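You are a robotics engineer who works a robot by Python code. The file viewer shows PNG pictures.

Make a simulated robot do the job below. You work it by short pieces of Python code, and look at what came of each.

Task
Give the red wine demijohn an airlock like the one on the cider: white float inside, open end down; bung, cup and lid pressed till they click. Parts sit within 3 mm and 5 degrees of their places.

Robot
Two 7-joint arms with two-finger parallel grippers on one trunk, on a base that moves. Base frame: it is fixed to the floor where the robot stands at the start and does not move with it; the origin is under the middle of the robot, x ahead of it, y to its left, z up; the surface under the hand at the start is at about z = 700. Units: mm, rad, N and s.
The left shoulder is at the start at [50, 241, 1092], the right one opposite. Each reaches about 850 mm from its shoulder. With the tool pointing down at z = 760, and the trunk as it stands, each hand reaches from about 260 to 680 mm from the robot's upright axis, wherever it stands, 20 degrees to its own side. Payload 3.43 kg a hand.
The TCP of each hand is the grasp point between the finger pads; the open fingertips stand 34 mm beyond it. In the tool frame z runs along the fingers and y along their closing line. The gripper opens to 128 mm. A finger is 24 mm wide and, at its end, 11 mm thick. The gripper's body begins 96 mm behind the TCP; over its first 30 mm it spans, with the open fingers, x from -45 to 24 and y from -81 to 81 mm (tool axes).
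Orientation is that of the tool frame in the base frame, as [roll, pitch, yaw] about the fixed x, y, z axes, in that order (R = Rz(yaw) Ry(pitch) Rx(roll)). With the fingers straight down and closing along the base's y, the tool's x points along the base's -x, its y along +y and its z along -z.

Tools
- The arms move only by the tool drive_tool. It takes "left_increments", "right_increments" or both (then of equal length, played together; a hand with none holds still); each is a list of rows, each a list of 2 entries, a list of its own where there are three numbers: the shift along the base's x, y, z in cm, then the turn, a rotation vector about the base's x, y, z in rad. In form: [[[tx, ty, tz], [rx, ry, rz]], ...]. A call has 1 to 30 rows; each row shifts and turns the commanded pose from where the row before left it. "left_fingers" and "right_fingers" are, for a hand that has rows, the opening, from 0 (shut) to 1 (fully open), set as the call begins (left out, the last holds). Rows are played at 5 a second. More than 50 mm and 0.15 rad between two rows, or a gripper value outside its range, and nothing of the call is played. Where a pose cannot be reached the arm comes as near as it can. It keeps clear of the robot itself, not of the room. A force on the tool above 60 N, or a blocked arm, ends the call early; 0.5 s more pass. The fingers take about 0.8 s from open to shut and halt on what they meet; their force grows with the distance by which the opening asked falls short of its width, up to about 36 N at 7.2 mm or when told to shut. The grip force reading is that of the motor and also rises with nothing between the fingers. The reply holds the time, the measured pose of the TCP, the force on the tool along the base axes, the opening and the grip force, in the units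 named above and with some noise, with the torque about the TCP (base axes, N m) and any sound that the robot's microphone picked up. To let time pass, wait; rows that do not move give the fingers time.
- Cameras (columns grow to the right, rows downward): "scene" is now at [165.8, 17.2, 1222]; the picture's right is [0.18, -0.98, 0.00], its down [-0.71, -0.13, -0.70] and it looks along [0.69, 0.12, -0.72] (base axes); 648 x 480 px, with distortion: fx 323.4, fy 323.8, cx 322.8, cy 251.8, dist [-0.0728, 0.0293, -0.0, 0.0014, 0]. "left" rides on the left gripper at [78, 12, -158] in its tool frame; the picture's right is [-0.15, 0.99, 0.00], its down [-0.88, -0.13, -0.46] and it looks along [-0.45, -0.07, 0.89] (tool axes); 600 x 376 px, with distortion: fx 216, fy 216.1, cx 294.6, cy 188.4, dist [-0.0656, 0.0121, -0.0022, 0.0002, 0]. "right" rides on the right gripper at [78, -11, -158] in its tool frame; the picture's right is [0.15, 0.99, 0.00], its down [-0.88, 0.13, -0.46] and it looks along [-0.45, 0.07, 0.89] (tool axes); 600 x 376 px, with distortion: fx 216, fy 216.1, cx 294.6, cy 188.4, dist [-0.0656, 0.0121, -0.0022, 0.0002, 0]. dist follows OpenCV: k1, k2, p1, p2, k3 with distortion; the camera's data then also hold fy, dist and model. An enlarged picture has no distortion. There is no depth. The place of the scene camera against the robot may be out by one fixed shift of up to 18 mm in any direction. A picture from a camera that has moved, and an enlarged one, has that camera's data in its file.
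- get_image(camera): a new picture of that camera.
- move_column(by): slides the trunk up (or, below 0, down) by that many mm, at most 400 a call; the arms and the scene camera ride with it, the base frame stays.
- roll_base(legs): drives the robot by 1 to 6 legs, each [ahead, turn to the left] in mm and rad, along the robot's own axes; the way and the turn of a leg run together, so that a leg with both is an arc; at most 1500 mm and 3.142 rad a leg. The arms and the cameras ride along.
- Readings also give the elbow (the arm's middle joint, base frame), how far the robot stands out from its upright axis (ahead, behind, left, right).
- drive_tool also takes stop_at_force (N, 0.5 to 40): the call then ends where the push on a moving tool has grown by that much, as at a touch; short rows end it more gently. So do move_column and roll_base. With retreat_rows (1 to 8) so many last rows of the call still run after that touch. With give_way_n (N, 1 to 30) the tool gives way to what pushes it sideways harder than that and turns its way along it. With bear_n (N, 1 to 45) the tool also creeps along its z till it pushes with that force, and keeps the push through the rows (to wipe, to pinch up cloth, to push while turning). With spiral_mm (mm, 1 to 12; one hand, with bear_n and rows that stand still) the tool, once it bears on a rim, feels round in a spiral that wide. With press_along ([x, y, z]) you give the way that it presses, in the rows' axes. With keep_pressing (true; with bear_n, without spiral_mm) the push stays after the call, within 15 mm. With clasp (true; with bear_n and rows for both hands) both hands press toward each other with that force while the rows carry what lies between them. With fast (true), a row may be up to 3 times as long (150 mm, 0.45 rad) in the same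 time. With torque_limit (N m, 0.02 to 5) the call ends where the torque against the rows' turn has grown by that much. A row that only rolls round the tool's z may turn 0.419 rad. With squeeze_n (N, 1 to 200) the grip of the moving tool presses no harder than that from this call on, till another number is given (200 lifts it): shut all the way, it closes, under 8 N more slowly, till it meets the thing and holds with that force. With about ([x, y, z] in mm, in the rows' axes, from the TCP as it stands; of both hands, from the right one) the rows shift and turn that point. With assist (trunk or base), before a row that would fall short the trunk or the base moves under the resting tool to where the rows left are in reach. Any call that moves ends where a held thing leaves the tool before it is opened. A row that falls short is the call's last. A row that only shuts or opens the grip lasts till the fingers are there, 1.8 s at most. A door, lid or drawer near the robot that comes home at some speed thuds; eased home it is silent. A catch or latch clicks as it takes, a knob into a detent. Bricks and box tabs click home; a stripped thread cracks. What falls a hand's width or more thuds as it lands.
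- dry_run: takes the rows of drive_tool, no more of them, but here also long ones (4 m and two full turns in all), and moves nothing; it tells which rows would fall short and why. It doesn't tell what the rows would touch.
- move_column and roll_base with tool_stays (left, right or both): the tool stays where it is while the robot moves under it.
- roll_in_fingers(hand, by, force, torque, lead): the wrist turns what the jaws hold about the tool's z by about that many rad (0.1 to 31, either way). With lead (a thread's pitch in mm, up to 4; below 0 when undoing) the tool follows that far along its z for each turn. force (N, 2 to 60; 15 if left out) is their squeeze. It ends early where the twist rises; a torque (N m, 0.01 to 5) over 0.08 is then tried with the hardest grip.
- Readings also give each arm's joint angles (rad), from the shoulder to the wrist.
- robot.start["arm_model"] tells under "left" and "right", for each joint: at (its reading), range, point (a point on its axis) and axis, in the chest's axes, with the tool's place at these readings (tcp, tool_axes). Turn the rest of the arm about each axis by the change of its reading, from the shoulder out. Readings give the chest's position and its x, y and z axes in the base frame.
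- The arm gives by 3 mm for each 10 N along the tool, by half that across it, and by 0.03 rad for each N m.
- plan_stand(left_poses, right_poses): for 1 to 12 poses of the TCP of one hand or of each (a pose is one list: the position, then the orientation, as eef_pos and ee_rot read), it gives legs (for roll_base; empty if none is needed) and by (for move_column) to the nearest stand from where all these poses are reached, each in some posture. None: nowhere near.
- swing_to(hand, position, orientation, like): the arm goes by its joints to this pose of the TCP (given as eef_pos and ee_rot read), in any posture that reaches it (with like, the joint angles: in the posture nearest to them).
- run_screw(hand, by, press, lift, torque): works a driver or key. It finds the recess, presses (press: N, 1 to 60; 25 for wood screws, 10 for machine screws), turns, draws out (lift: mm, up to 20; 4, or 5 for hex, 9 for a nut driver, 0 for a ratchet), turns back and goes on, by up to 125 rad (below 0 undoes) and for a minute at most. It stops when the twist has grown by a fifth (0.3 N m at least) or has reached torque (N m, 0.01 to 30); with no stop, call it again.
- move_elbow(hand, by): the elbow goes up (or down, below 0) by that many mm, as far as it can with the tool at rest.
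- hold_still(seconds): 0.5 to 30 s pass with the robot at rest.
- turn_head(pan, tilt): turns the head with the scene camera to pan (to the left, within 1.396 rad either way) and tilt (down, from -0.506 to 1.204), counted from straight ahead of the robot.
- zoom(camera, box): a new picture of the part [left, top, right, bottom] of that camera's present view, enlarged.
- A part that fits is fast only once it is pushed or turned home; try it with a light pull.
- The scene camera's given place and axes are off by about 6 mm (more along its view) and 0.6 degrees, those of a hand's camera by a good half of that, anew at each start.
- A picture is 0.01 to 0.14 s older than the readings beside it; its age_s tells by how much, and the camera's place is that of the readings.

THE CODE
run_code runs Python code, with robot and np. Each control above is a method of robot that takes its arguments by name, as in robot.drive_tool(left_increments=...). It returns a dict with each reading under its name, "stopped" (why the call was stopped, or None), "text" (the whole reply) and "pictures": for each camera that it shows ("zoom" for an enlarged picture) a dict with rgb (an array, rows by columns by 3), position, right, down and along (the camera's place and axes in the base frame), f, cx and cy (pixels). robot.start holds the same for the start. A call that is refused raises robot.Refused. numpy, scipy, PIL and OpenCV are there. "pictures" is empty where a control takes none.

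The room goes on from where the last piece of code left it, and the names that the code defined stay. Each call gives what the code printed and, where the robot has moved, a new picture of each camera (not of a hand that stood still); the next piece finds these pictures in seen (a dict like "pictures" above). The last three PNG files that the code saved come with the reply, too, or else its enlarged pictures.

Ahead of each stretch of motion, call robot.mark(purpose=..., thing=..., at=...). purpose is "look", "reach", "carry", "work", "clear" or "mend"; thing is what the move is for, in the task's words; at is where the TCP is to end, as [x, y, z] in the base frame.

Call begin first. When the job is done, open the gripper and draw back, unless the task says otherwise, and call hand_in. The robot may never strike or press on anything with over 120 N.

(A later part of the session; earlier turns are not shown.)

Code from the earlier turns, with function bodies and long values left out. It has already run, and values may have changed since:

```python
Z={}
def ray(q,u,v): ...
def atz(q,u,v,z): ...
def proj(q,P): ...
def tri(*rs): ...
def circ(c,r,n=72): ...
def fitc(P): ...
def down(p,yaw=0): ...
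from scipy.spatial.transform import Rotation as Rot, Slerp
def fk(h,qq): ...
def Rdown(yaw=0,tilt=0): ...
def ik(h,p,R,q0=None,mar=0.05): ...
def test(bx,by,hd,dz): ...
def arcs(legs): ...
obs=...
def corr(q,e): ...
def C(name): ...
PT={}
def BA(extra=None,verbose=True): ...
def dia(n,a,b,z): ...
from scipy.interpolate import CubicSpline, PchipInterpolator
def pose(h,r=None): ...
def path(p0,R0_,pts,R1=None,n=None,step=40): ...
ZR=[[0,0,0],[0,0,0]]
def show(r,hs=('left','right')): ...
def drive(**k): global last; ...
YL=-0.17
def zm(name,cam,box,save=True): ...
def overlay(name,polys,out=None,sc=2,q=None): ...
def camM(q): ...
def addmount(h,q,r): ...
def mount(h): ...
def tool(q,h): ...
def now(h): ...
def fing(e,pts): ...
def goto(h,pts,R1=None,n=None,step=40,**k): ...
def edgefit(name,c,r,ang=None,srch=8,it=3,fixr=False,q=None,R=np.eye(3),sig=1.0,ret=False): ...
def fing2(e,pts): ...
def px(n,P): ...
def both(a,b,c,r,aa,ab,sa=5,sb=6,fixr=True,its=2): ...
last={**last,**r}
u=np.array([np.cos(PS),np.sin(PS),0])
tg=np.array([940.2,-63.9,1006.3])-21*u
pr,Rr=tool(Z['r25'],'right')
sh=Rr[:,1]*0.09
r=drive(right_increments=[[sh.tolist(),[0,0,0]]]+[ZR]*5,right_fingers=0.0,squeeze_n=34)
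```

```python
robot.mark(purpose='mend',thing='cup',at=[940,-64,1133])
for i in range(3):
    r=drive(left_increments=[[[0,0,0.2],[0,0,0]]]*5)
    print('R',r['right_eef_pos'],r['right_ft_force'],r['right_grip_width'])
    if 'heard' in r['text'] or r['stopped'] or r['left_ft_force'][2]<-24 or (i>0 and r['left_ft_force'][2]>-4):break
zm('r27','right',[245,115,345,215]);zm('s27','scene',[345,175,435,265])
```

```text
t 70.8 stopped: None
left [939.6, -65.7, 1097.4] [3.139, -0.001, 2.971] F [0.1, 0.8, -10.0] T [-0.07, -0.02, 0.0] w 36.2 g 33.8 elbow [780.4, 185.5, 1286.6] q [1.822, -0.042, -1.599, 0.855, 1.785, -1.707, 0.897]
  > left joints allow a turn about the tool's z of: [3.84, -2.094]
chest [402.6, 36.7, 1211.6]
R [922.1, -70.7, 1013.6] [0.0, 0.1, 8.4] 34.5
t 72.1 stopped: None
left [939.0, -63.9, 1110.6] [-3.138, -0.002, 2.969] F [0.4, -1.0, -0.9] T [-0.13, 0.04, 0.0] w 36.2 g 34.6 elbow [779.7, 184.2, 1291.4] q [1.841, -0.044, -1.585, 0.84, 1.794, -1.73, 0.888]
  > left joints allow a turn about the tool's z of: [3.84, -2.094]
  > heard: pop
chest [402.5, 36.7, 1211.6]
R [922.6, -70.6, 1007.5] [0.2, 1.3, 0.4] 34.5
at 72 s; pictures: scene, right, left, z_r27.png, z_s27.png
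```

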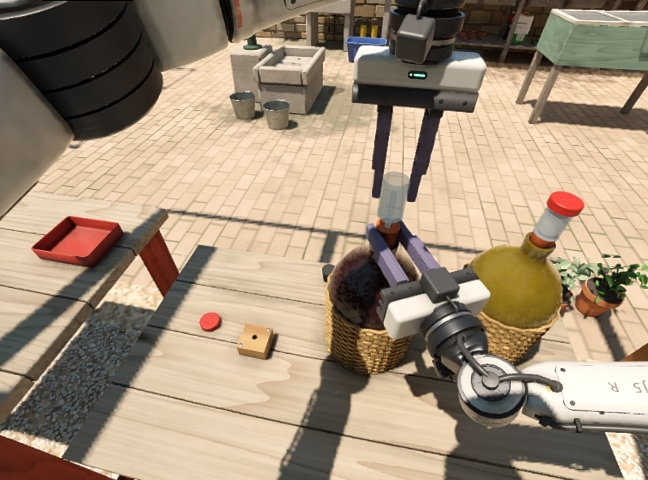

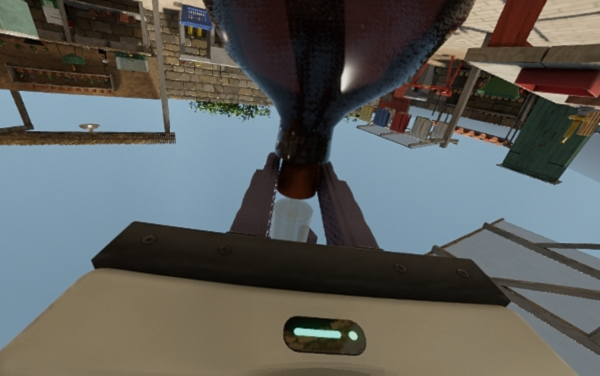

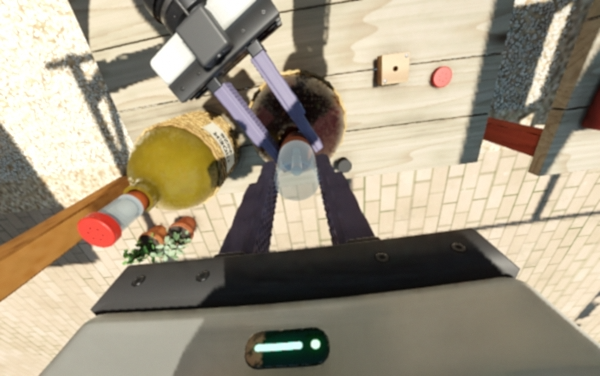

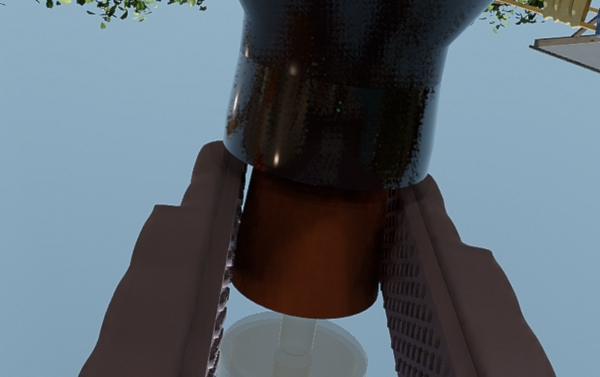

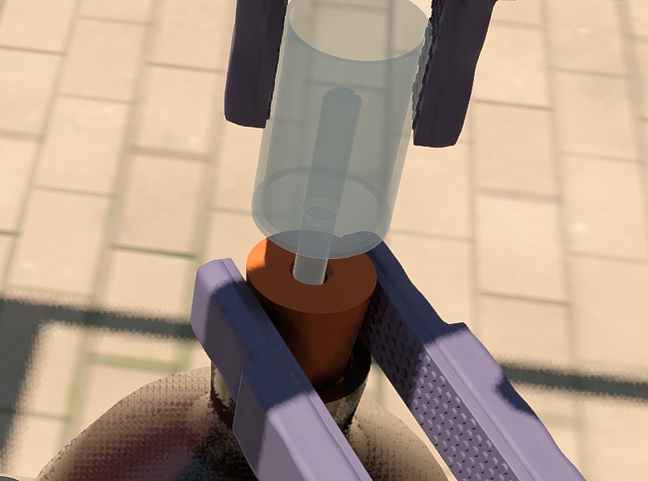

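```python
robot.mark(purpose='mend',thing='bung',at=[922,-70,1007])
r=drive(right_increments=[ZR],right_fingers=0.33)
zm('r28','right',[245,115,345,215]);zm('s28','scene',[345,175,435,265])
```

```text
t 72.9 stopped: None
right [922.7, -70.6, 1007.2] [2.498, 1.569, 2.799] F [-0.2, -0.1, 0.0] T [0.0, 0.04, 0.0] w 42.2 g 0.1 elbow [631.4, -412.3, 1121.5] q [1.244, 0.613, -1.939, 2.026, -0.688, -1.127, 1.963]
  > right joints allow a turn about the tool's z of: [3.142, -5.411]
chest [402.6, 36.8, 1211.6]
at 73 s; pictures: scene, right, z_r28.png, z_s28.png
```

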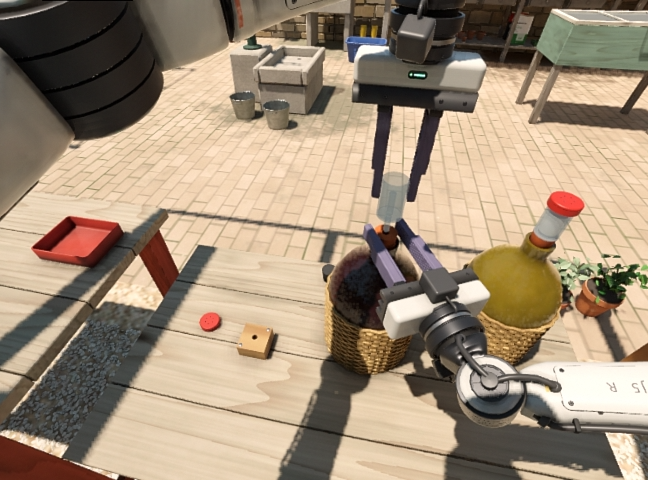

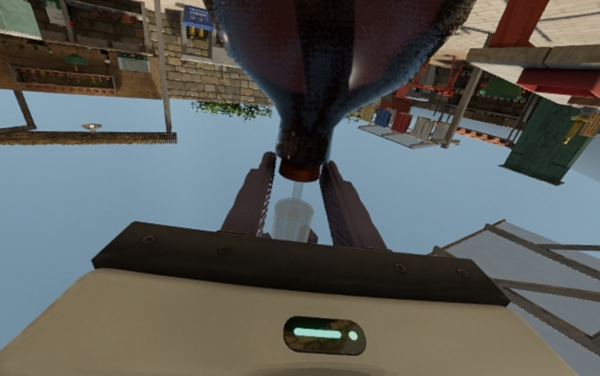

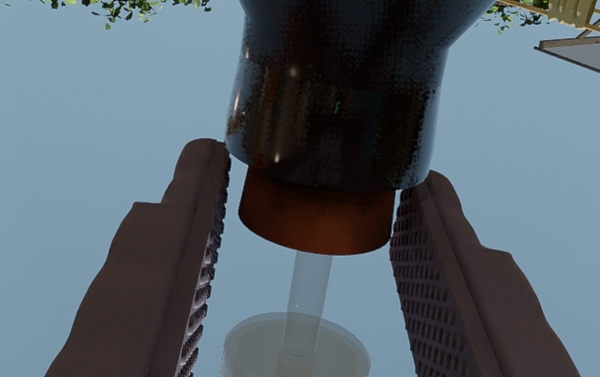

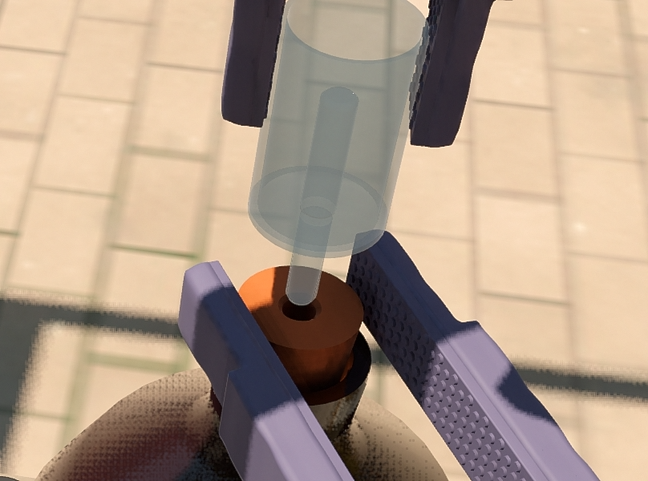

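```python
robot.mark(purpose='mend',thing='bung',at=[922,-70,1005])
r=drive(right_increments=[[(Rr[:,1]*0.05).tolist(),[0,0,0]]]+[ZR]*4,right_fingers=0.0,squeeze_n=30)
for i in range(4):
    r=drive(right_increments=[[[0,0,-0.06],[0,0,0]]]*5)
    if 'heard' in r['text'] or r['stopped'] or r['right_ft_force'][2]>22:break
zm('r29','right',[245,115,345,215]);zm('s29','scene',[345,175,435,265])
```

```text
t 74.5 stopped: None
right [922.5, -70.6, 1007.1] [0.082, 1.566, 0.381] F [-0.6, 0.1, 2.4] T [-0.01, 0.0, 0.01] w 34.7 g 28.7 elbow [631.5, -407.9, 1119.9] q [1.243, 0.613, -1.939, 2.023, -0.695, -1.127, 1.967]
  > right joints allow a turn about the tool's z of: [3.142, -5.411]
chest [402.3, 36.8, 1211.6]
t 75.6 stopped: None
right [921.5, -70.1, 1005.4] [-0.077, 1.564, 0.219] F [1.6, 0.4, 4.7] T [0.04, -0.13, -0.05] w 34.7 g 28.5 elbow [631.5, -409.6, 1115.4] q [1.236, 0.609, -1.939, 2.019, -0.705, -1.133, 1.969]
  > right joints allow a turn about the tool's z of: [3.142, -5.411]
  > heard: snap
chest [402.3, 36.8, 1211.6]
at 76 s; pictures: scene, right, z_r29.png, z_s29.png
```

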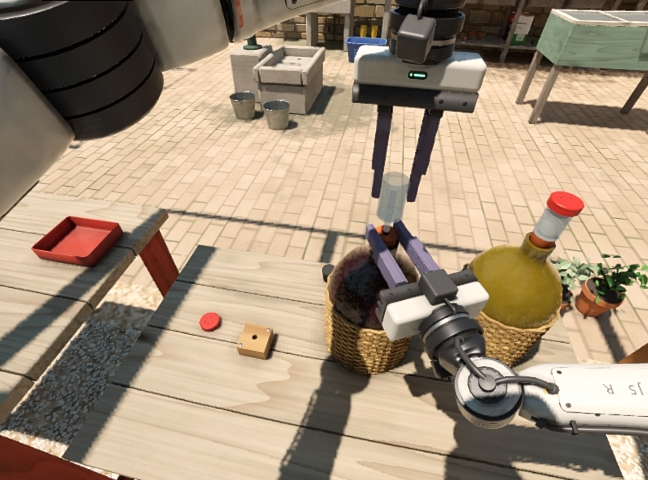

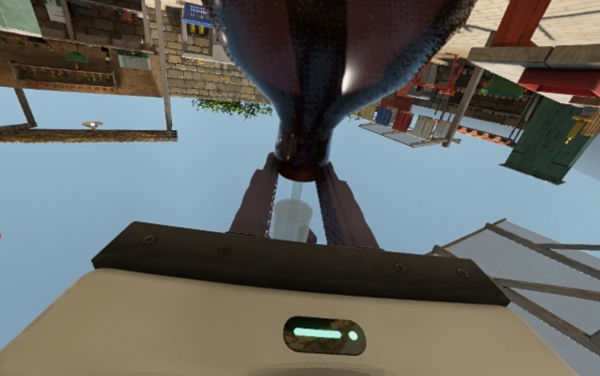

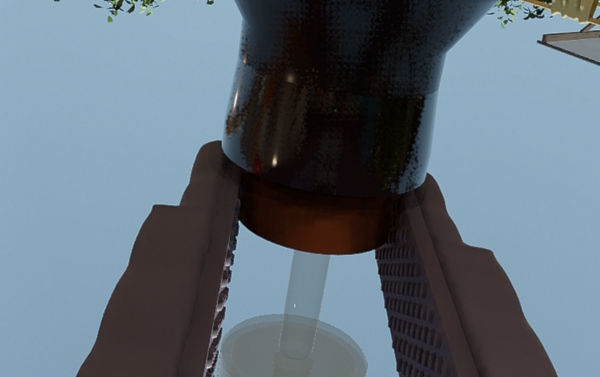

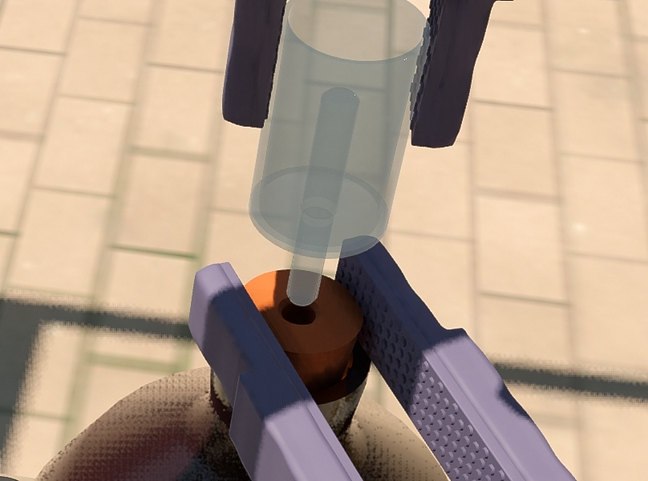

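```python
pr,Rr=now('right');tg=pr-62*u+[0,0,3]
robot.mark(purpose='clear',thing='bung',at=tg.round().tolist())
rows=[ZR,ZR,ZR]+path(pr,Rr,[tg],None,n=4)
r=drive(right_increments=rows,right_fingers=0.42)
zm('l30','left',[245,115,345,215],save=False);zm('s30','scene',[345,175,435,265]);zm('r30','right',[255,115,335,215])
p,R=now('left')
cb=both('l30','s30',p+R@[1.4,-.3,67],18.9,[(90,250)],[(90,250)],its=2)
b,_=edgefit('s30',[940,-63.6,1007.6],18.35,srch=6,ang=[(60,300)],fixr=True)
cbs,_=edgefit('s30',cb,18.9,srch=4,ang=[(90,250)],fixr=True)
overlay('r30',[(circ(b,18.35),(0,255,0)),(circ(cb,18.9),(255,255,0)),(circ(cb-[0,0,28],4.5,20),(255,0,0))])
```

```text
t 78.3 stopped: None
right [861.5, -87.6, 1004.7] [2.408, 1.567, 2.706] F [0.5, -0.5, 0.5] T [0.0, -0.02, -0.01] w 53.7 g 0.0 elbow [601.2, -434.3, 1113.2] q [1.185, 0.728, -1.993, 2.211, -0.791, -1.222, 1.92]
  > right joints allow a turn about the tool's z of: [3.142, -5.236]
chest [401.7, 37.4, 1213.2]
l30 c [ 938.31  -61.93 1045.28] d 37.8 inl 0.93 px [304.8 160.2]
s30 c [ 937.6   -62.89 1045.28] d 37.8 inl 0.94 px [316.8 215.4]
l30 c [ 938.43  -61.99 1044.77] d 37.8 inl 0.94 px [304.7 160.1]
s30 c [ 938.2   -63.04 1044.77] d 37.8 inl 0.98 px [316.8 215.5]
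  -> [ 938.31  -62.51 1044.76] [0.54 0.54]
s30 c [ 940.24  -63.64 1007.6 ] d 36.7 inl 0.86 px [298.7 311.6]
s30 c [ 938.21  -63.04 1044.76] d 37.8 inl 0.96 px [316.8 215.5]
at 78 s; pictures: scene, right, z_s30.png, z_r30.png, o_r30.png
```

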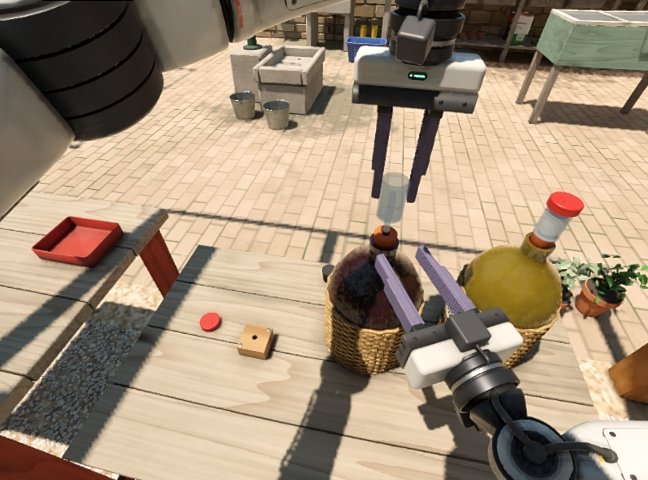

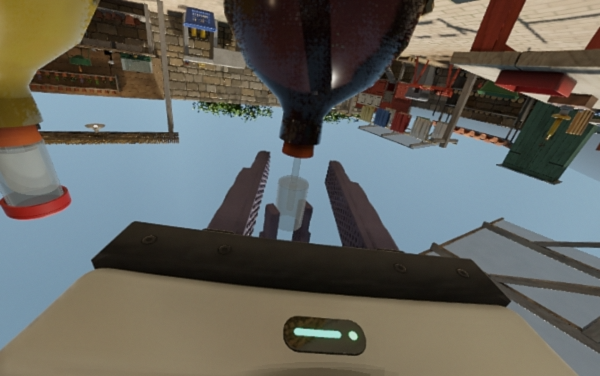

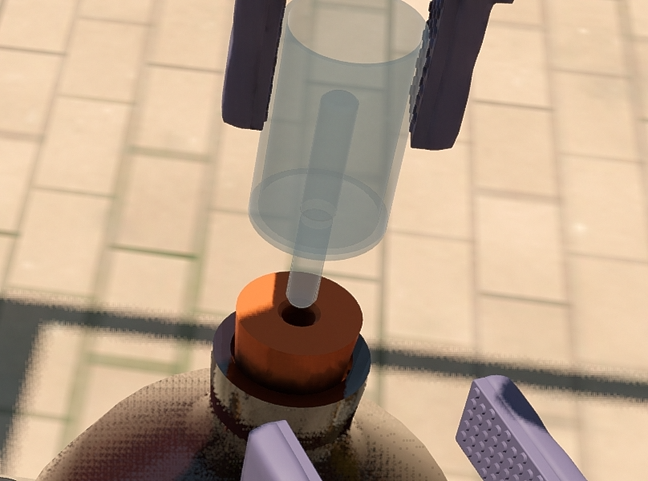

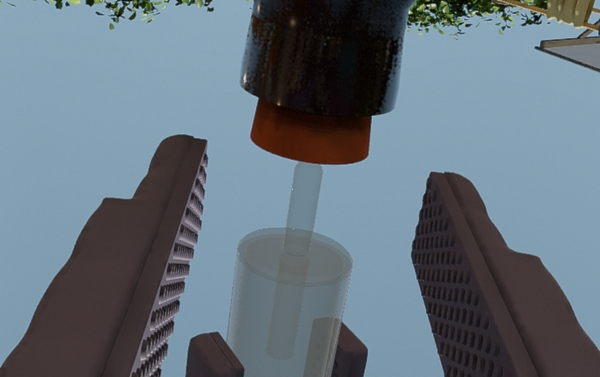

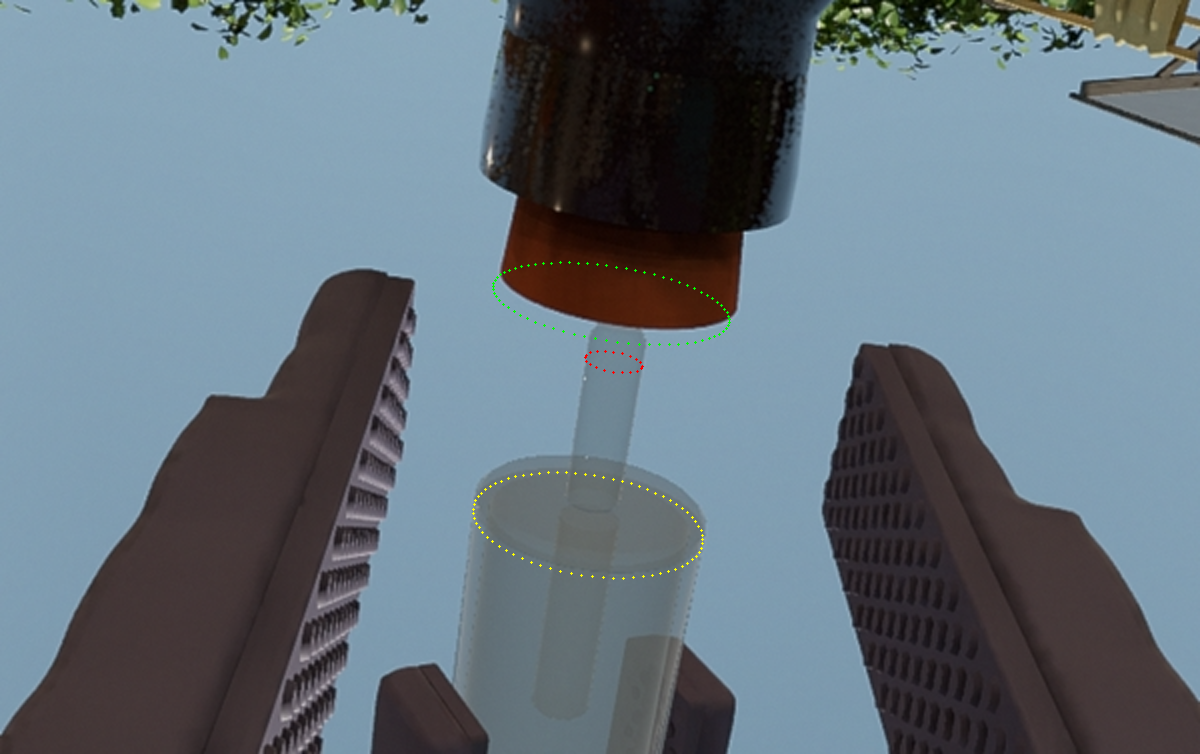

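```python
robot.mark(purpose='carry',thing='cup',at=[940,-64,1079])
rows=[[[0.07,-0.01,-0.25],[0,0,0]]]*2+[[[0,0,-0.5],[0,0,0]]]*4+[[[0,0,-0.3],[0,0,0]]]*2
r=drive(left_increments=rows,stop_at_force=5)
zm('s31','scene',[345,175,435,265]);zm('r31','right',[255,115,335,215])
```

```text
t 80.3 stopped: None
left [941.2, -64.4, 1080.1] [-3.14, -0.001, 2.969] F [-0.4, 0.9, -0.5] T [0.01, 0.02, 0.01] w 36.2 g 34.2 elbow [782.1, 190.5, 1277.3] q [1.785, -0.026, -1.599, 0.883, 1.759, -1.682, 0.908]
  > left joints allow a turn about the tool's z of: [3.84, -2.094]
chest [401.7, 37.4, 1213.2]
at 80 s; pictures: scene, right, left, z_s31.png, z_r31.png
```

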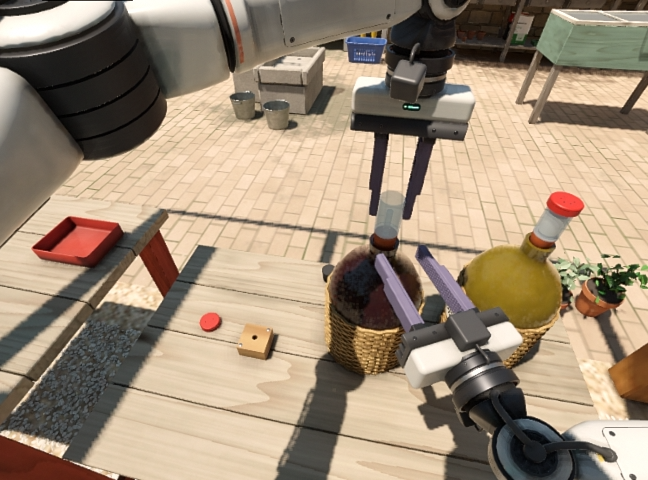

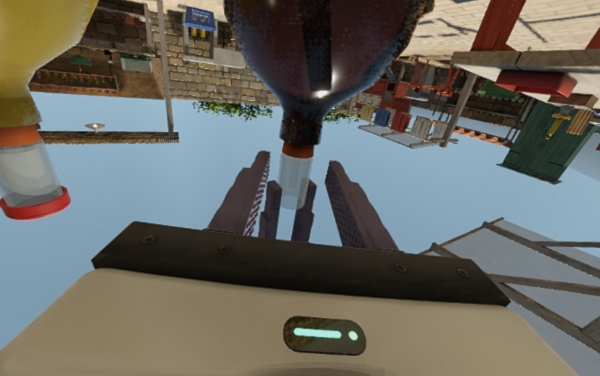

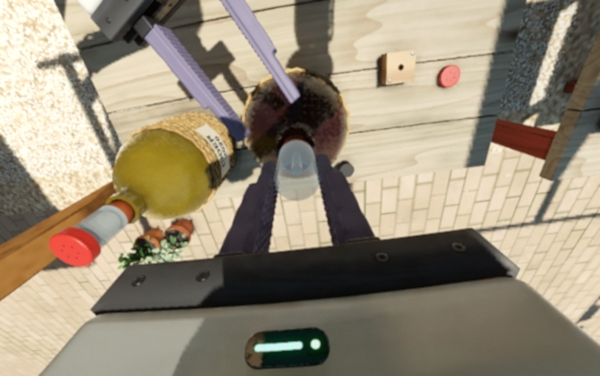

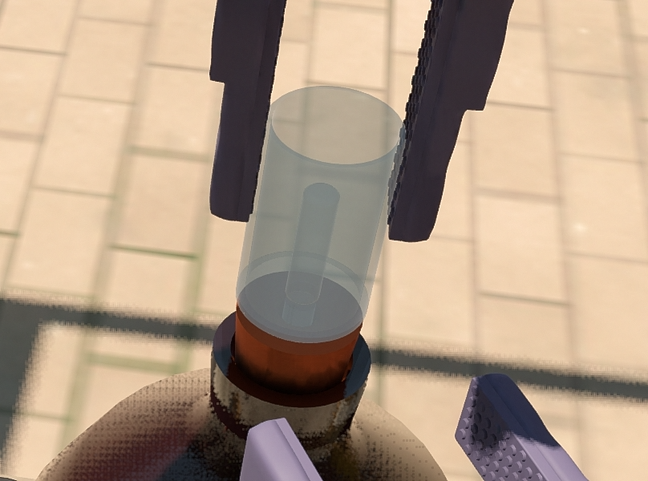

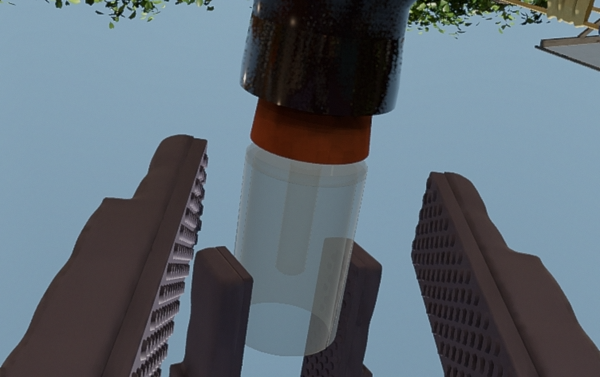

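```python
robot.mark(purpose='work',thing='cup',at=[940,-64,1110])
r=drive(left_increments=[ZR]*3+[[[-0.03,0.02,0.7],[0,0,0]],[[-0.03,0.02,1.4],[0,0,0]],[[-0.03,0.02,0.9],[0,0,0]]],left_fingers=0.36)
zm('s32','scene',[345,165,435,260]);zm('r32','right',[255,125,335,225]);zm('l32','left',[245,115,345,215])
```

```text
t 82.3 stopped: None
left [941.2, -63.8, 1108.9] [-3.14, -0.001, 2.969] F [0.6, 0.3, -0.3] T [0.0, 0.0, 0.01] w 45.8 g 0.0 elbow [780.4, 183.0, 1289.6] q [1.827, -0.049, -1.567, 0.827, 1.77, -1.737, 0.883]
  > left joints allow a turn about the tool's z of: [3.84, -2.094]
chest [401.5, 37.3, 1213.2]
at 82 s; pictures: scene, right, left, z_s32.png, z_r32.png, z_l32.png
```

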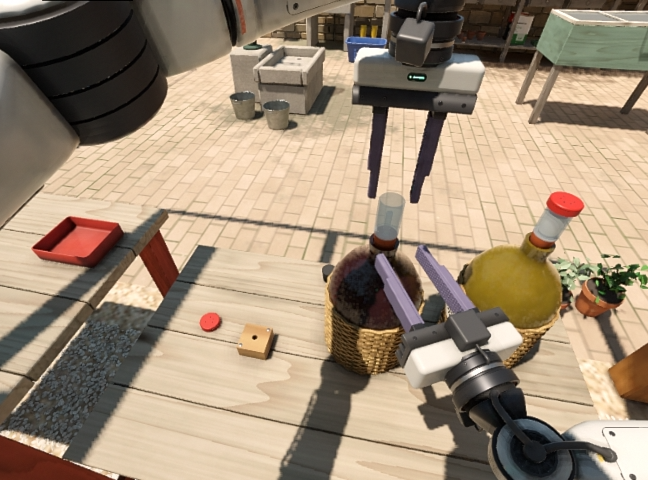

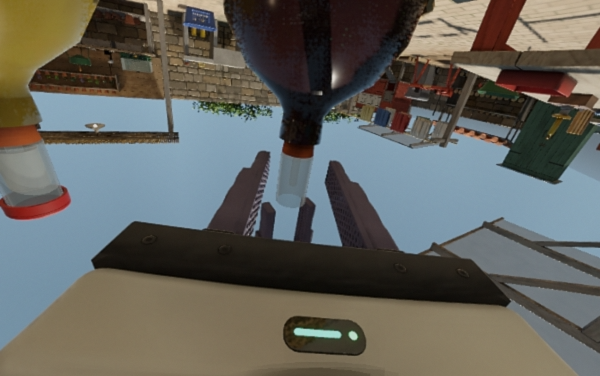

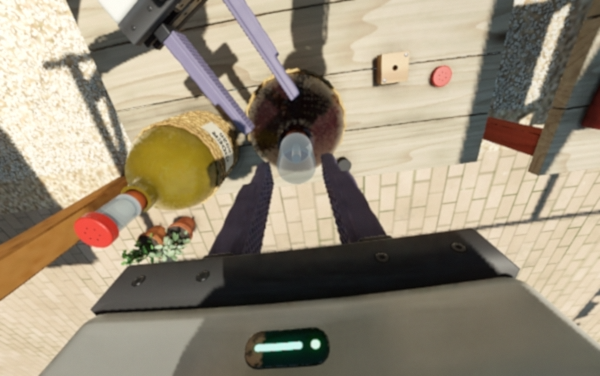

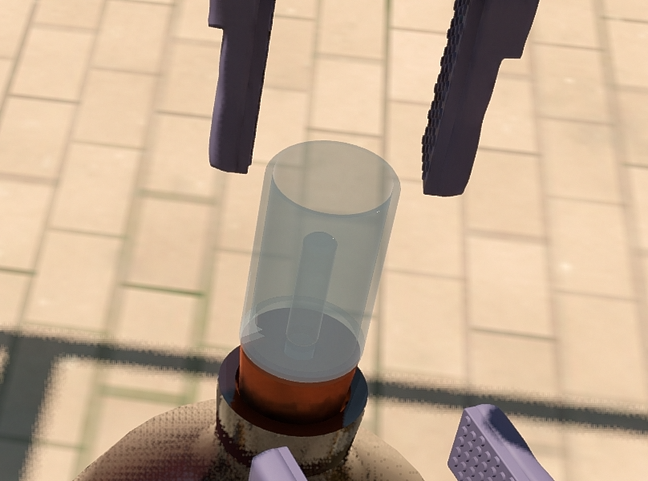

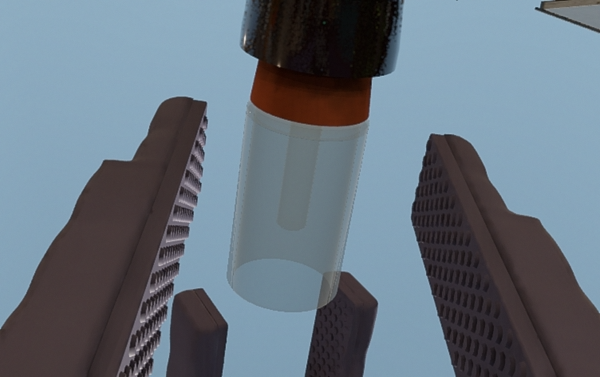

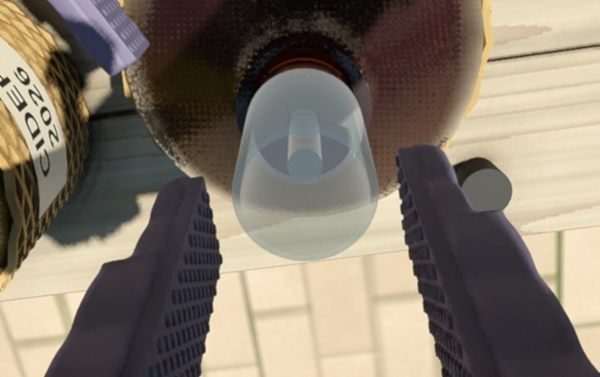

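```python
p,R=now('left')
ct=both('l32','s32',np.array([940,-63.6,1068.5]),18.9,[(-70,50)],[(-80,60)],its=2);print('in tool',R.T@(ct-p))
d=ct-(p+R@[0,0,(R.T@(ct-p))[2]]);print(d)
robot.mark(purpose='work',thing='cup',at=[940,-64,1101])
r=drive(left_increments=[[[d[0]/20,d[1]/20,0],[0,0,0]]]*2+[ZR]*2+[[[0,0,-0.15],[0,0,0]]]*2+[[[0,0,-0.08],[0,0,0]]]*4,left_fingers=0.22)
for i in range(4):
    if 'heard' in r['text'] or r['stopped'] or r['left_ft_force'][2]>16:break
    r=drive(left_increments=[[[0,0,-0.06],[0,0,0]]]*5)
zm('s33','scene',[345,165,435,260]);zm('r33','right',[255,125,335,225])
```

```text
l32 c [ 942.4   -63.38 1068.5 ] d 37.8 inl 0.95 px [305.  195.6]
s32 c [ 942.53  -64.45 1068.5 ] d 37.8 inl 0.94 px [332.1 178.9]
l32 c [ 942.23  -63.32 1068.84] d 37.8 inl 0.95 px [305.  195.4]
s32 c [ 942.05  -64.29 1068.84] d 37.8 inl 0.91 px [332. 179.]
  -> [ 942.11  -63.8  1068.86] [0.49 0.49]
in tool [ 0.63102159 -0.89477241 40.30384155]
[-7.76096252e-01 -7.72321451e-01 -3.13466388e-04]
t 85.0 stopped: None
left [940.2, -64.0, 1103.2] [-3.14, 0.001, 2.969] F [0.7, 0.6, 2.1] T [-0.03, -0.03, -0.01] w 28.1 g 0.1 elbow [782.1, 185.8, 1290.8] q [1.819, -0.042, -1.567, 0.846, 1.763, -1.728, 0.894]
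  > left joints allow a turn about the tool's z of: [3.84, -2.094]
chest [401.5, 37.3, 1213.2]
t 86.0 stopped: None
left [940.0, -64.6, 1103.4] [-3.141, 0.004, 2.97] F [1.2, -1.5, 5.0] T [0.03, -0.01, 0.02] w 28.2 g 0.1 elbow [780.1, 187.6, 1288.9] q [1.817, -0.037, -1.567, 0.859, 1.761, -1.724, 0.901]
  > left joints allow a turn about the tool's z of: [3.84, -2.094]
  > heard: snap
chest [401.4, 37.4, 1213.3]
at 86 s; pictures: scene, left, z_s33.png, z_r33.png
```

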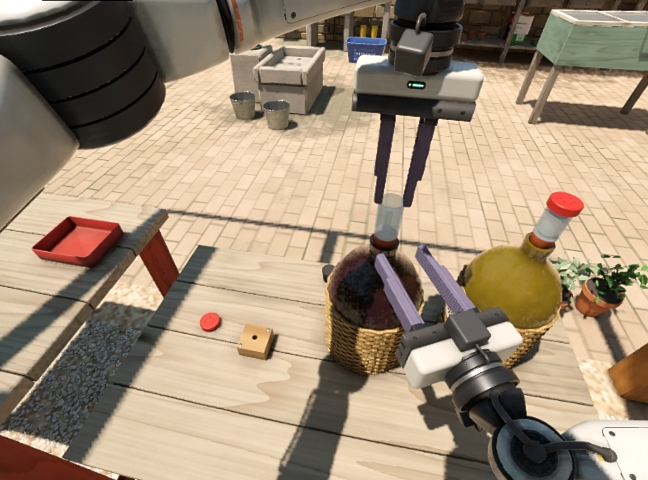

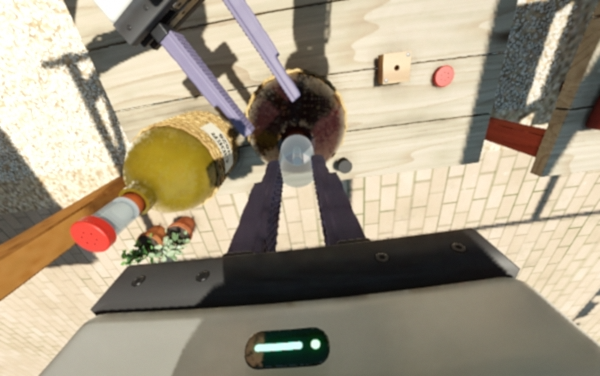

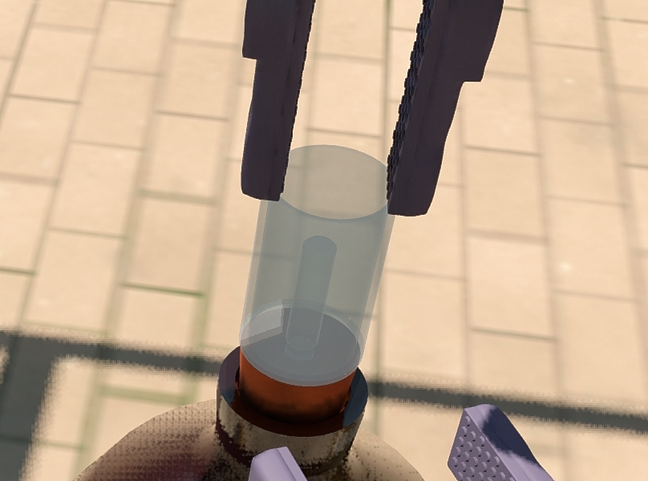

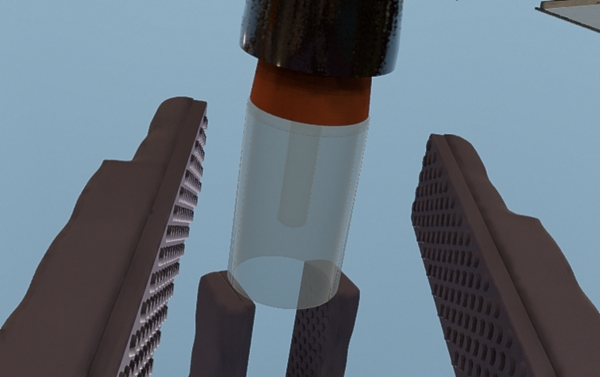

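```python
BA(fing2,verbose=False);print(PT['lid'],PT['float'])
pl,Rl=now('left');pr,Rr=now('right');n=22
tl=[965,290.5,795];tr=np.array([623.5,-176,822])
rl=[[[0,0,0.4],[0,0,0]]]+path(pl+[0,0,4],Rl,[pl+[0,4,26],[950,110,1090],[963,270,900],tl],Rdown(YL),n=n-1)
rp=path(pr,Rr,[[800,-115,1000],[690,-165,955],tr],None,n=n)
uu=np.linspace(0,1,n+1);a=np.clip(uu/0.7,0,1);w=0.35*a+0.65*(3*a**2-2*a**3)
rv=Rot.from_matrix(Rdown(0.4)@Rr.T).as_rotvec()
rr=[[rp[i][0],(rv*(w[i+1]-w[i])).tolist()] for i in range(n)]
print(max(np.linalg.norm(a[0]) for a in rl+rr),max(np.linalg.norm(a[1]) for a in rr))
Rb=np.array(last['chest axes']).T;c=np.array(last['chest position']);x=np.array(last['right_joint angles']);P=pr.copy();R=Rr.copy()
for i,row in enumerate(rr):
    P=P+10*np.array(row[0]);R=Rot.from_rotvec(row[1]).as_matrix()@R
    x,e=ik('right',Rb.T@(P-c),Rb.T@R,q0=x,mar=.02)
    if i%3==0:print(P.round(),(P+34*R[:,2]).round(),round(e,1),x.round(2),(Rb@fk('right',x)[2][3]+c).round())
print(robot.dry_run(left_increments=rl,right_increments=rr)['text'])
```

```text
chi2 35.5 dof 65
[964.88813452 290.09881661 715.26650974] [ 623.49799978 -176.06414697  736.30567232]
3.6546287085536715 0.1351349932946025
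[ 857.  -89. 1005.] [ 889.  -79. 1003.] 0.0 [ 1.21  0.75 -2.    2.25 -0.73 -1.21  1.89] [ 599. -439. 1120.]
[ 826. -103. 1003.] [857. -93. 993.] 0.0 [ 1.37  0.84 -2.01  2.44 -0.31 -1.18  1.71] [ 588. -459. 1161.]
[ 780. -125.  996.] [ 805. -116.  975.] 21.5 [ 2.21  0.55 -2.55  2.49  0.29 -0.84  2.04] [ 610. -396. 1362.]
[ 726. -151.  978.] [ 741. -146.  947.] 12.9 [ 2.25  0.7  -2.39  2.49  1.12 -0.81  1.35] [ 578. -429. 1356.]
[ 676. -168.  941.] [ 681. -166.  907.] 0.0 [ 2.31  0.54 -2.52  2.48  1.42 -0.73  1.21] [ 597. -391. 1384.]
[ 645. -174.  890.] [ 645. -174.  856.] 0.0 [ 2.12  0.47 -2.55  2.43  1.39 -0.76  1.22] [ 636. -378. 1347.]
[ 629. -176.  847.] [ 629. -176.  813.] 0.0 [ 1.92  0.5  -2.55  2.41  1.14 -0.82  1.36] [ 652. -389. 1293.]
[ 623. -176.  822.] [ 623. -176.  788.] 0.0 [ 1.82  0.51 -2.55  2.38  1.03 -0.85  1.41] [ 657. -392. 1264.]
right hand would fall short: row 6, 7, 8, 9, 10, 11, 12, 13 (row 6: joint 4 at its end (1 is at the shoulder); short by 18.0 mm and 0.122 rad; another posture of the arm reaches the last pose; with assist the robot looks for a place from which the rows are in reach)
at 86 s; pictures: scene
```

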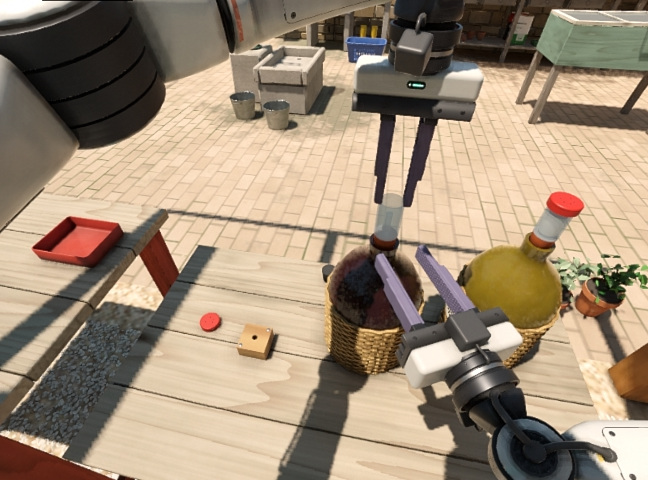

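```python
W0=pr-236*Rr[:,2]
WS=CubicSpline([0,1/6,1/3,.5,.72,1],np.array([W0,[638,-160,1070],[646,-162,1112],[651,-165,1128],[643,-171,1105],tr+[0,0,236]]))
n=21;uu=np.linspace(0,1,n+1);w=0.3*uu+0.7*(3*uu**2-2*uu**3)
Rs=[Rot.from_rotvec(rv*a).as_matrix()@Rr for a in w];Ps=[WS(a)+236*R[:,2] for a,R in zip(w,Rs)]
rr=[[((Ps[i+1]-Ps[i])/10).tolist(),(rv*(w[i+1]-w[i])).tolist()] for i in range(n)]
rl=[[[0,0,0.4],[0,0,0]]]+path(pl+[0,0,4],Rl,[pl+[0,4,26],[950,110,1090],[963,270,900],tl],Rdown(YL),n=n-1)
for P,R in list(zip(Ps,Rs))[::3]:
    T=P+34*R[:,2]+12*R[:,0];print(P.round(),'tip z',T[2].round(),'from axis',np.linalg.norm(T[:2]-[940,-64]).round())
print(max(np.linalg.norm(a[0]) for a in rl+rr),max(np.linalg.norm(a[1]) for a in rr))
t=robot.dry_run(left_increments=rl,right_increments=rr)['text'];print(t)
if t.startswith('every row'):
    robot.mark(purpose='reach',thing='white float',at=tr.tolist())
    r=drive(left_increments=rl,right_increments=rr,right_fingers=0.38)
    zm('r34','right',[250,115,345,195]);zm('s34','scene',[355,180,425,260]);zm('l34','left',[250,115,345,195])
```

```text
[ 862.  -87. 1005.] tip z 993.0 from axis 48.0
[ 859.  -88. 1009.] tip z 993.0 from axis 52.0
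[ 851.  -92. 1006.] tip z 983.0 from axis 65.0
[ 829. -103.  982.] tip z 953.0 from axis 97.0
[ 782. -122.  933.] tip z 898.0 from axis 158.0
[ 716. -145.  873.] tip z 837.0 from axis 238.0
[ 657. -165.  835.] tip z 800.0 from axis 308.0
[ 624. -176.  822.] tip z 788.0 from axis 348.0
3.8294529114715314 0.10106412698586106
every row is in reach
t 90.7 stopped: None
left [962.7, 288.4, 792.7] [-3.141, -0.001, 2.968] F [-0.6, -0.2, 0.2] T [-0.04, -0.01, 0.01] w 28.1 g 0.1 elbow [737.8, 442.1, 1151.6] q [1.304, 0.831, -1.759, 1.311, 1.489, -1.155, 0.503]
right [622.3, -177.4, 825.4] [3.141, 0.002, -2.741] F [-0.3, -0.1, 0.2] T [0.01, 0.01, 0.0] w 49.1 g 0.1 elbow [608.8, -446.3, 1192.4] q [1.527, 0.773, -2.21, 2.389, 1.025, -1.157, 1.183]
  > left joints allow a turn about the tool's z of: [3.491, -2.443]
  > right joints allow a turn about the tool's z of: [2.094, -4.363]
chest [400.6, 36.7, 1212.9]
at 91 s; pictures: scene, right, left, z_r34.png, z_s34.png, z_l34.png
```

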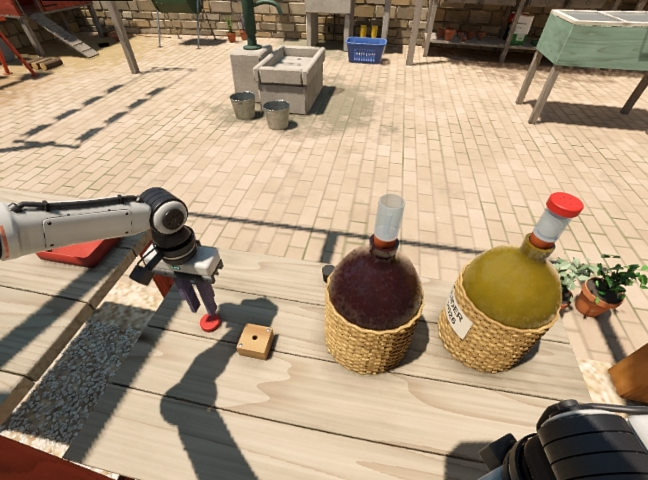

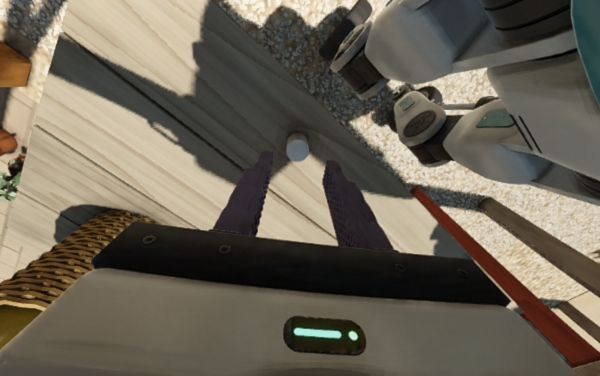

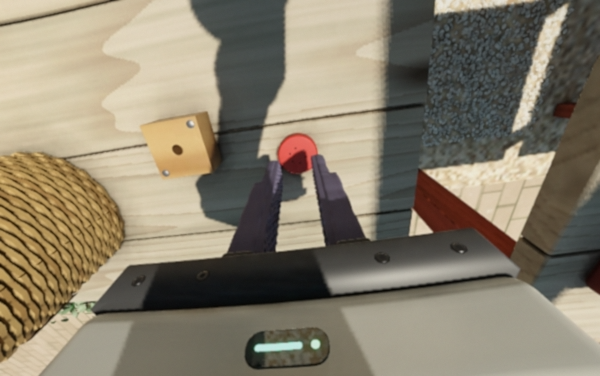

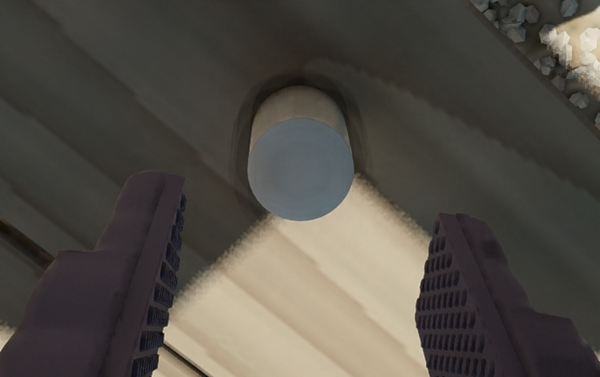

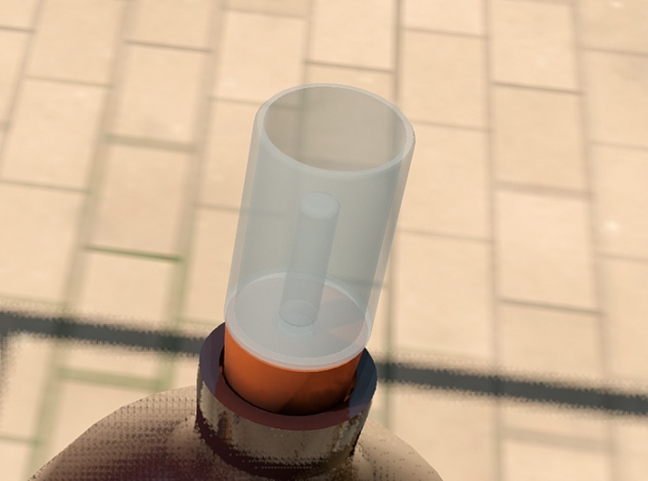

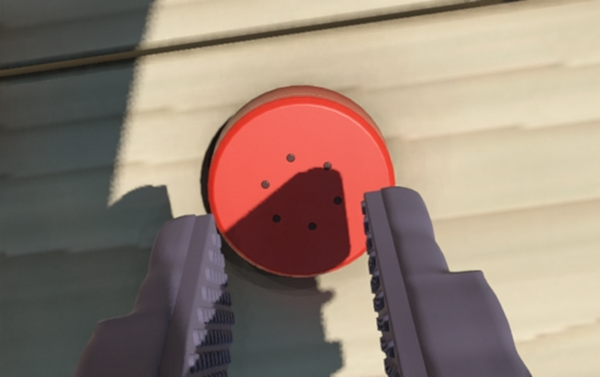

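```python
f,_=edgefit('r34',atz(C('r34'),301,169,736.3),13.8,srch=5)
obs['float'].append(('r34',*px('r34',f)))
obs['lid'].append(('l34',np.mean([290.5,327.5,337.5,312,276,265]),np.mean([157.5,165.5,200.5,226,218.5,184.5])))
BA(fing2)
f=atz(C('r34'),*obs['float'][-1][1:],PT['float'][2]);print(f)
tg=[f[0],f[1],f[2]+23.5]
robot.mark(purpose='reach',thing='white float',at=np.round(tg).tolist())
r=goto('right',[tg],Rdown(0.4),n=5)
zm('r35','right',[250,130,345,210])
p,R=now('right');f2,_=edgefit('r35',f,13.8,srch=10);print('in tool',R.T@(f2-p))
```

```text
r34 c [ 623.43 -177.83  736.3 ] d 26.74 inl 0.93 px [300.2 170.3]
scene [-4.9  2.2  1.5] [0.0105 0.0077 0.0003] +- [1.4 1.2 1.5]
left [-2.   0.2  2.8] [-0.0017 -0.0005  0.0012] +- [0.4 0.6 1.6]
right [-3.7  2.2  2. ] [-0.0009 -0.0007  0.0004] +- [0.5 0.6 1.8]
bung [804.4 229.7 736.4] +- [0.6 0.4 1.5]
lid [965.7 290.4 713.7] +- [0.8 0.5 1.6]
cup [912.6 174.9 796.8] +- [0.7 0.4 1.5]
screw1 [894.7 201.9 735.4] +- [0.7 0.4 1.5]
screw2 [931.5 148.4 735.7] +- [0.8 0.5 1.6]
neck [939.9 -63.8 990.5] +- [0.7 0.4 1.6]
float [ 624.2 -176.7  734.9] +- [0.6 0.5 1.7]
ciderlid [ 943.5 -320.3 1072.3] +- [0.9 0.6 1.8]
chi2 41.4 dof 69
[ 624.08912983 -177.48275711  734.88661388]
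t 91.9 stopped: None
right [624.0, -178.5, 756.6] [3.141, 0.002, -2.741] F [0.3, -0.9, -0.8] T [-0.03, 0.02, 0.0] w 49.1 g 0.2 elbow [607.7, -440.0, 1139.6] q [1.318, 0.733, -2.21, 2.224, 0.86, -1.1, 1.171]
  > right joints allow a turn about the tool's z of: [3.316, -4.363]
chest [402.2, 34.5, 1211.7]
cam-derived [ 623.4 -178.4  756.3] [-3.1409e+00  2.2000e-03 -2.7430e+00]
r35 c [ 624.16 -177.59  734.89] d 27.05 inl 0.95 px [306.8 206.7]
in tool [-0.95893376  0.43210801 21.37614434]
at 92 s; pictures: scene, right, z_r35.png
```

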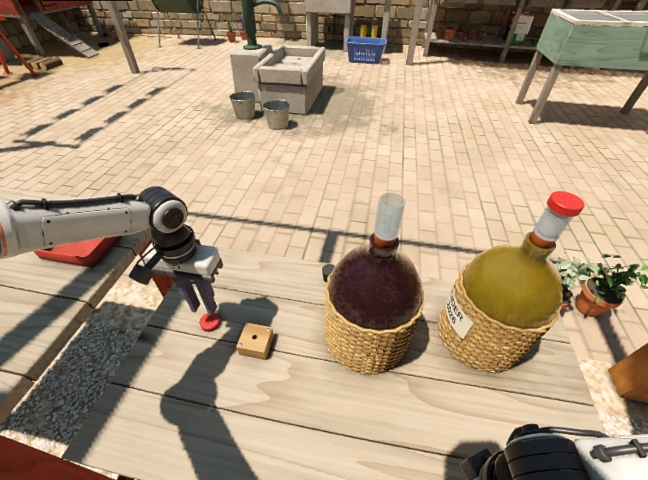

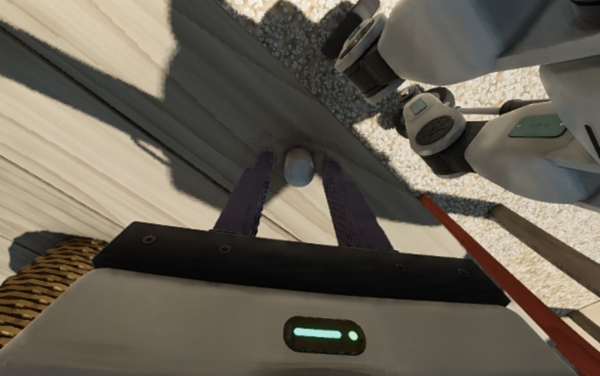

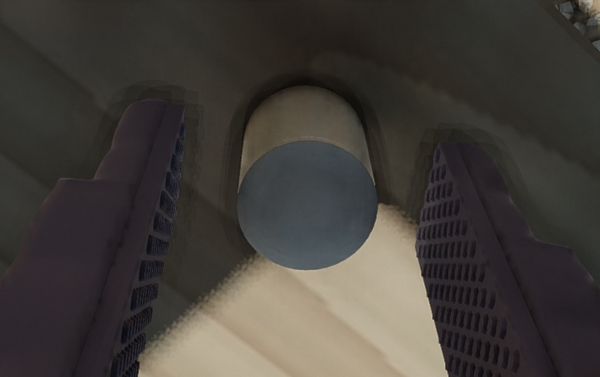

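```python
r=drive(right_increments=[ZR]*5,right_fingers=0.0,squeeze_n=10)
p,R=now('right');tg=[939.6,-64,1136]
rows=path(p,R,[p+[8,2,70],[740,-145,1050],[885,-85,1155],tg],Rdown(0.4),step=42)
t=robot.dry_run(right_increments=rows)['text'];print(len(rows),t)
if 23<r['right_grip_width']<28 and t.startswith('every'):
    robot.mark(purpose='carry',thing='white float',at=tg)
    r=drive(right_increments=rows)
    zm('r36','right',[250,115,345,210]);zm('s36','scene',[350,140,440,235])
```

```text
t 95.1 stopped: None
right [624.1, -178.6, 756.6] [-3.14, 0.002, -2.734] F [-0.8, 0.6, -0.6] T [0.01, 0.01, -0.01] w 26.6 g 5.7 elbow [607.7, -440.0, 1139.6] q [1.319, 0.733, -2.211, 2.224, 0.86, -1.1, 1.162]
  > right joints allow a turn about the tool's z of: [3.316, -4.363]
chest [402.1, 34.5, 1211.7]
20 every row is in reach
t 99.6 stopped: None
right [941.1, -60.9, 1137.2] [3.137, -0.004, -2.741] F [0.1, -0.7, 0.6] T [0.01, 0.0, 0.01] w 26.6 g 5.6 elbow [706.3, -235.8, 1315.4] q [1.92, -0.007, -1.66, 0.838, 1.897, -1.74, 0.295]
  > right joints allow a turn about the tool's z of: [2.793, -3.316]
chest [401.5, 37.1, 1213.1]
at 100 s; pictures: scene, right, z_r36.png, z_s36.png
```

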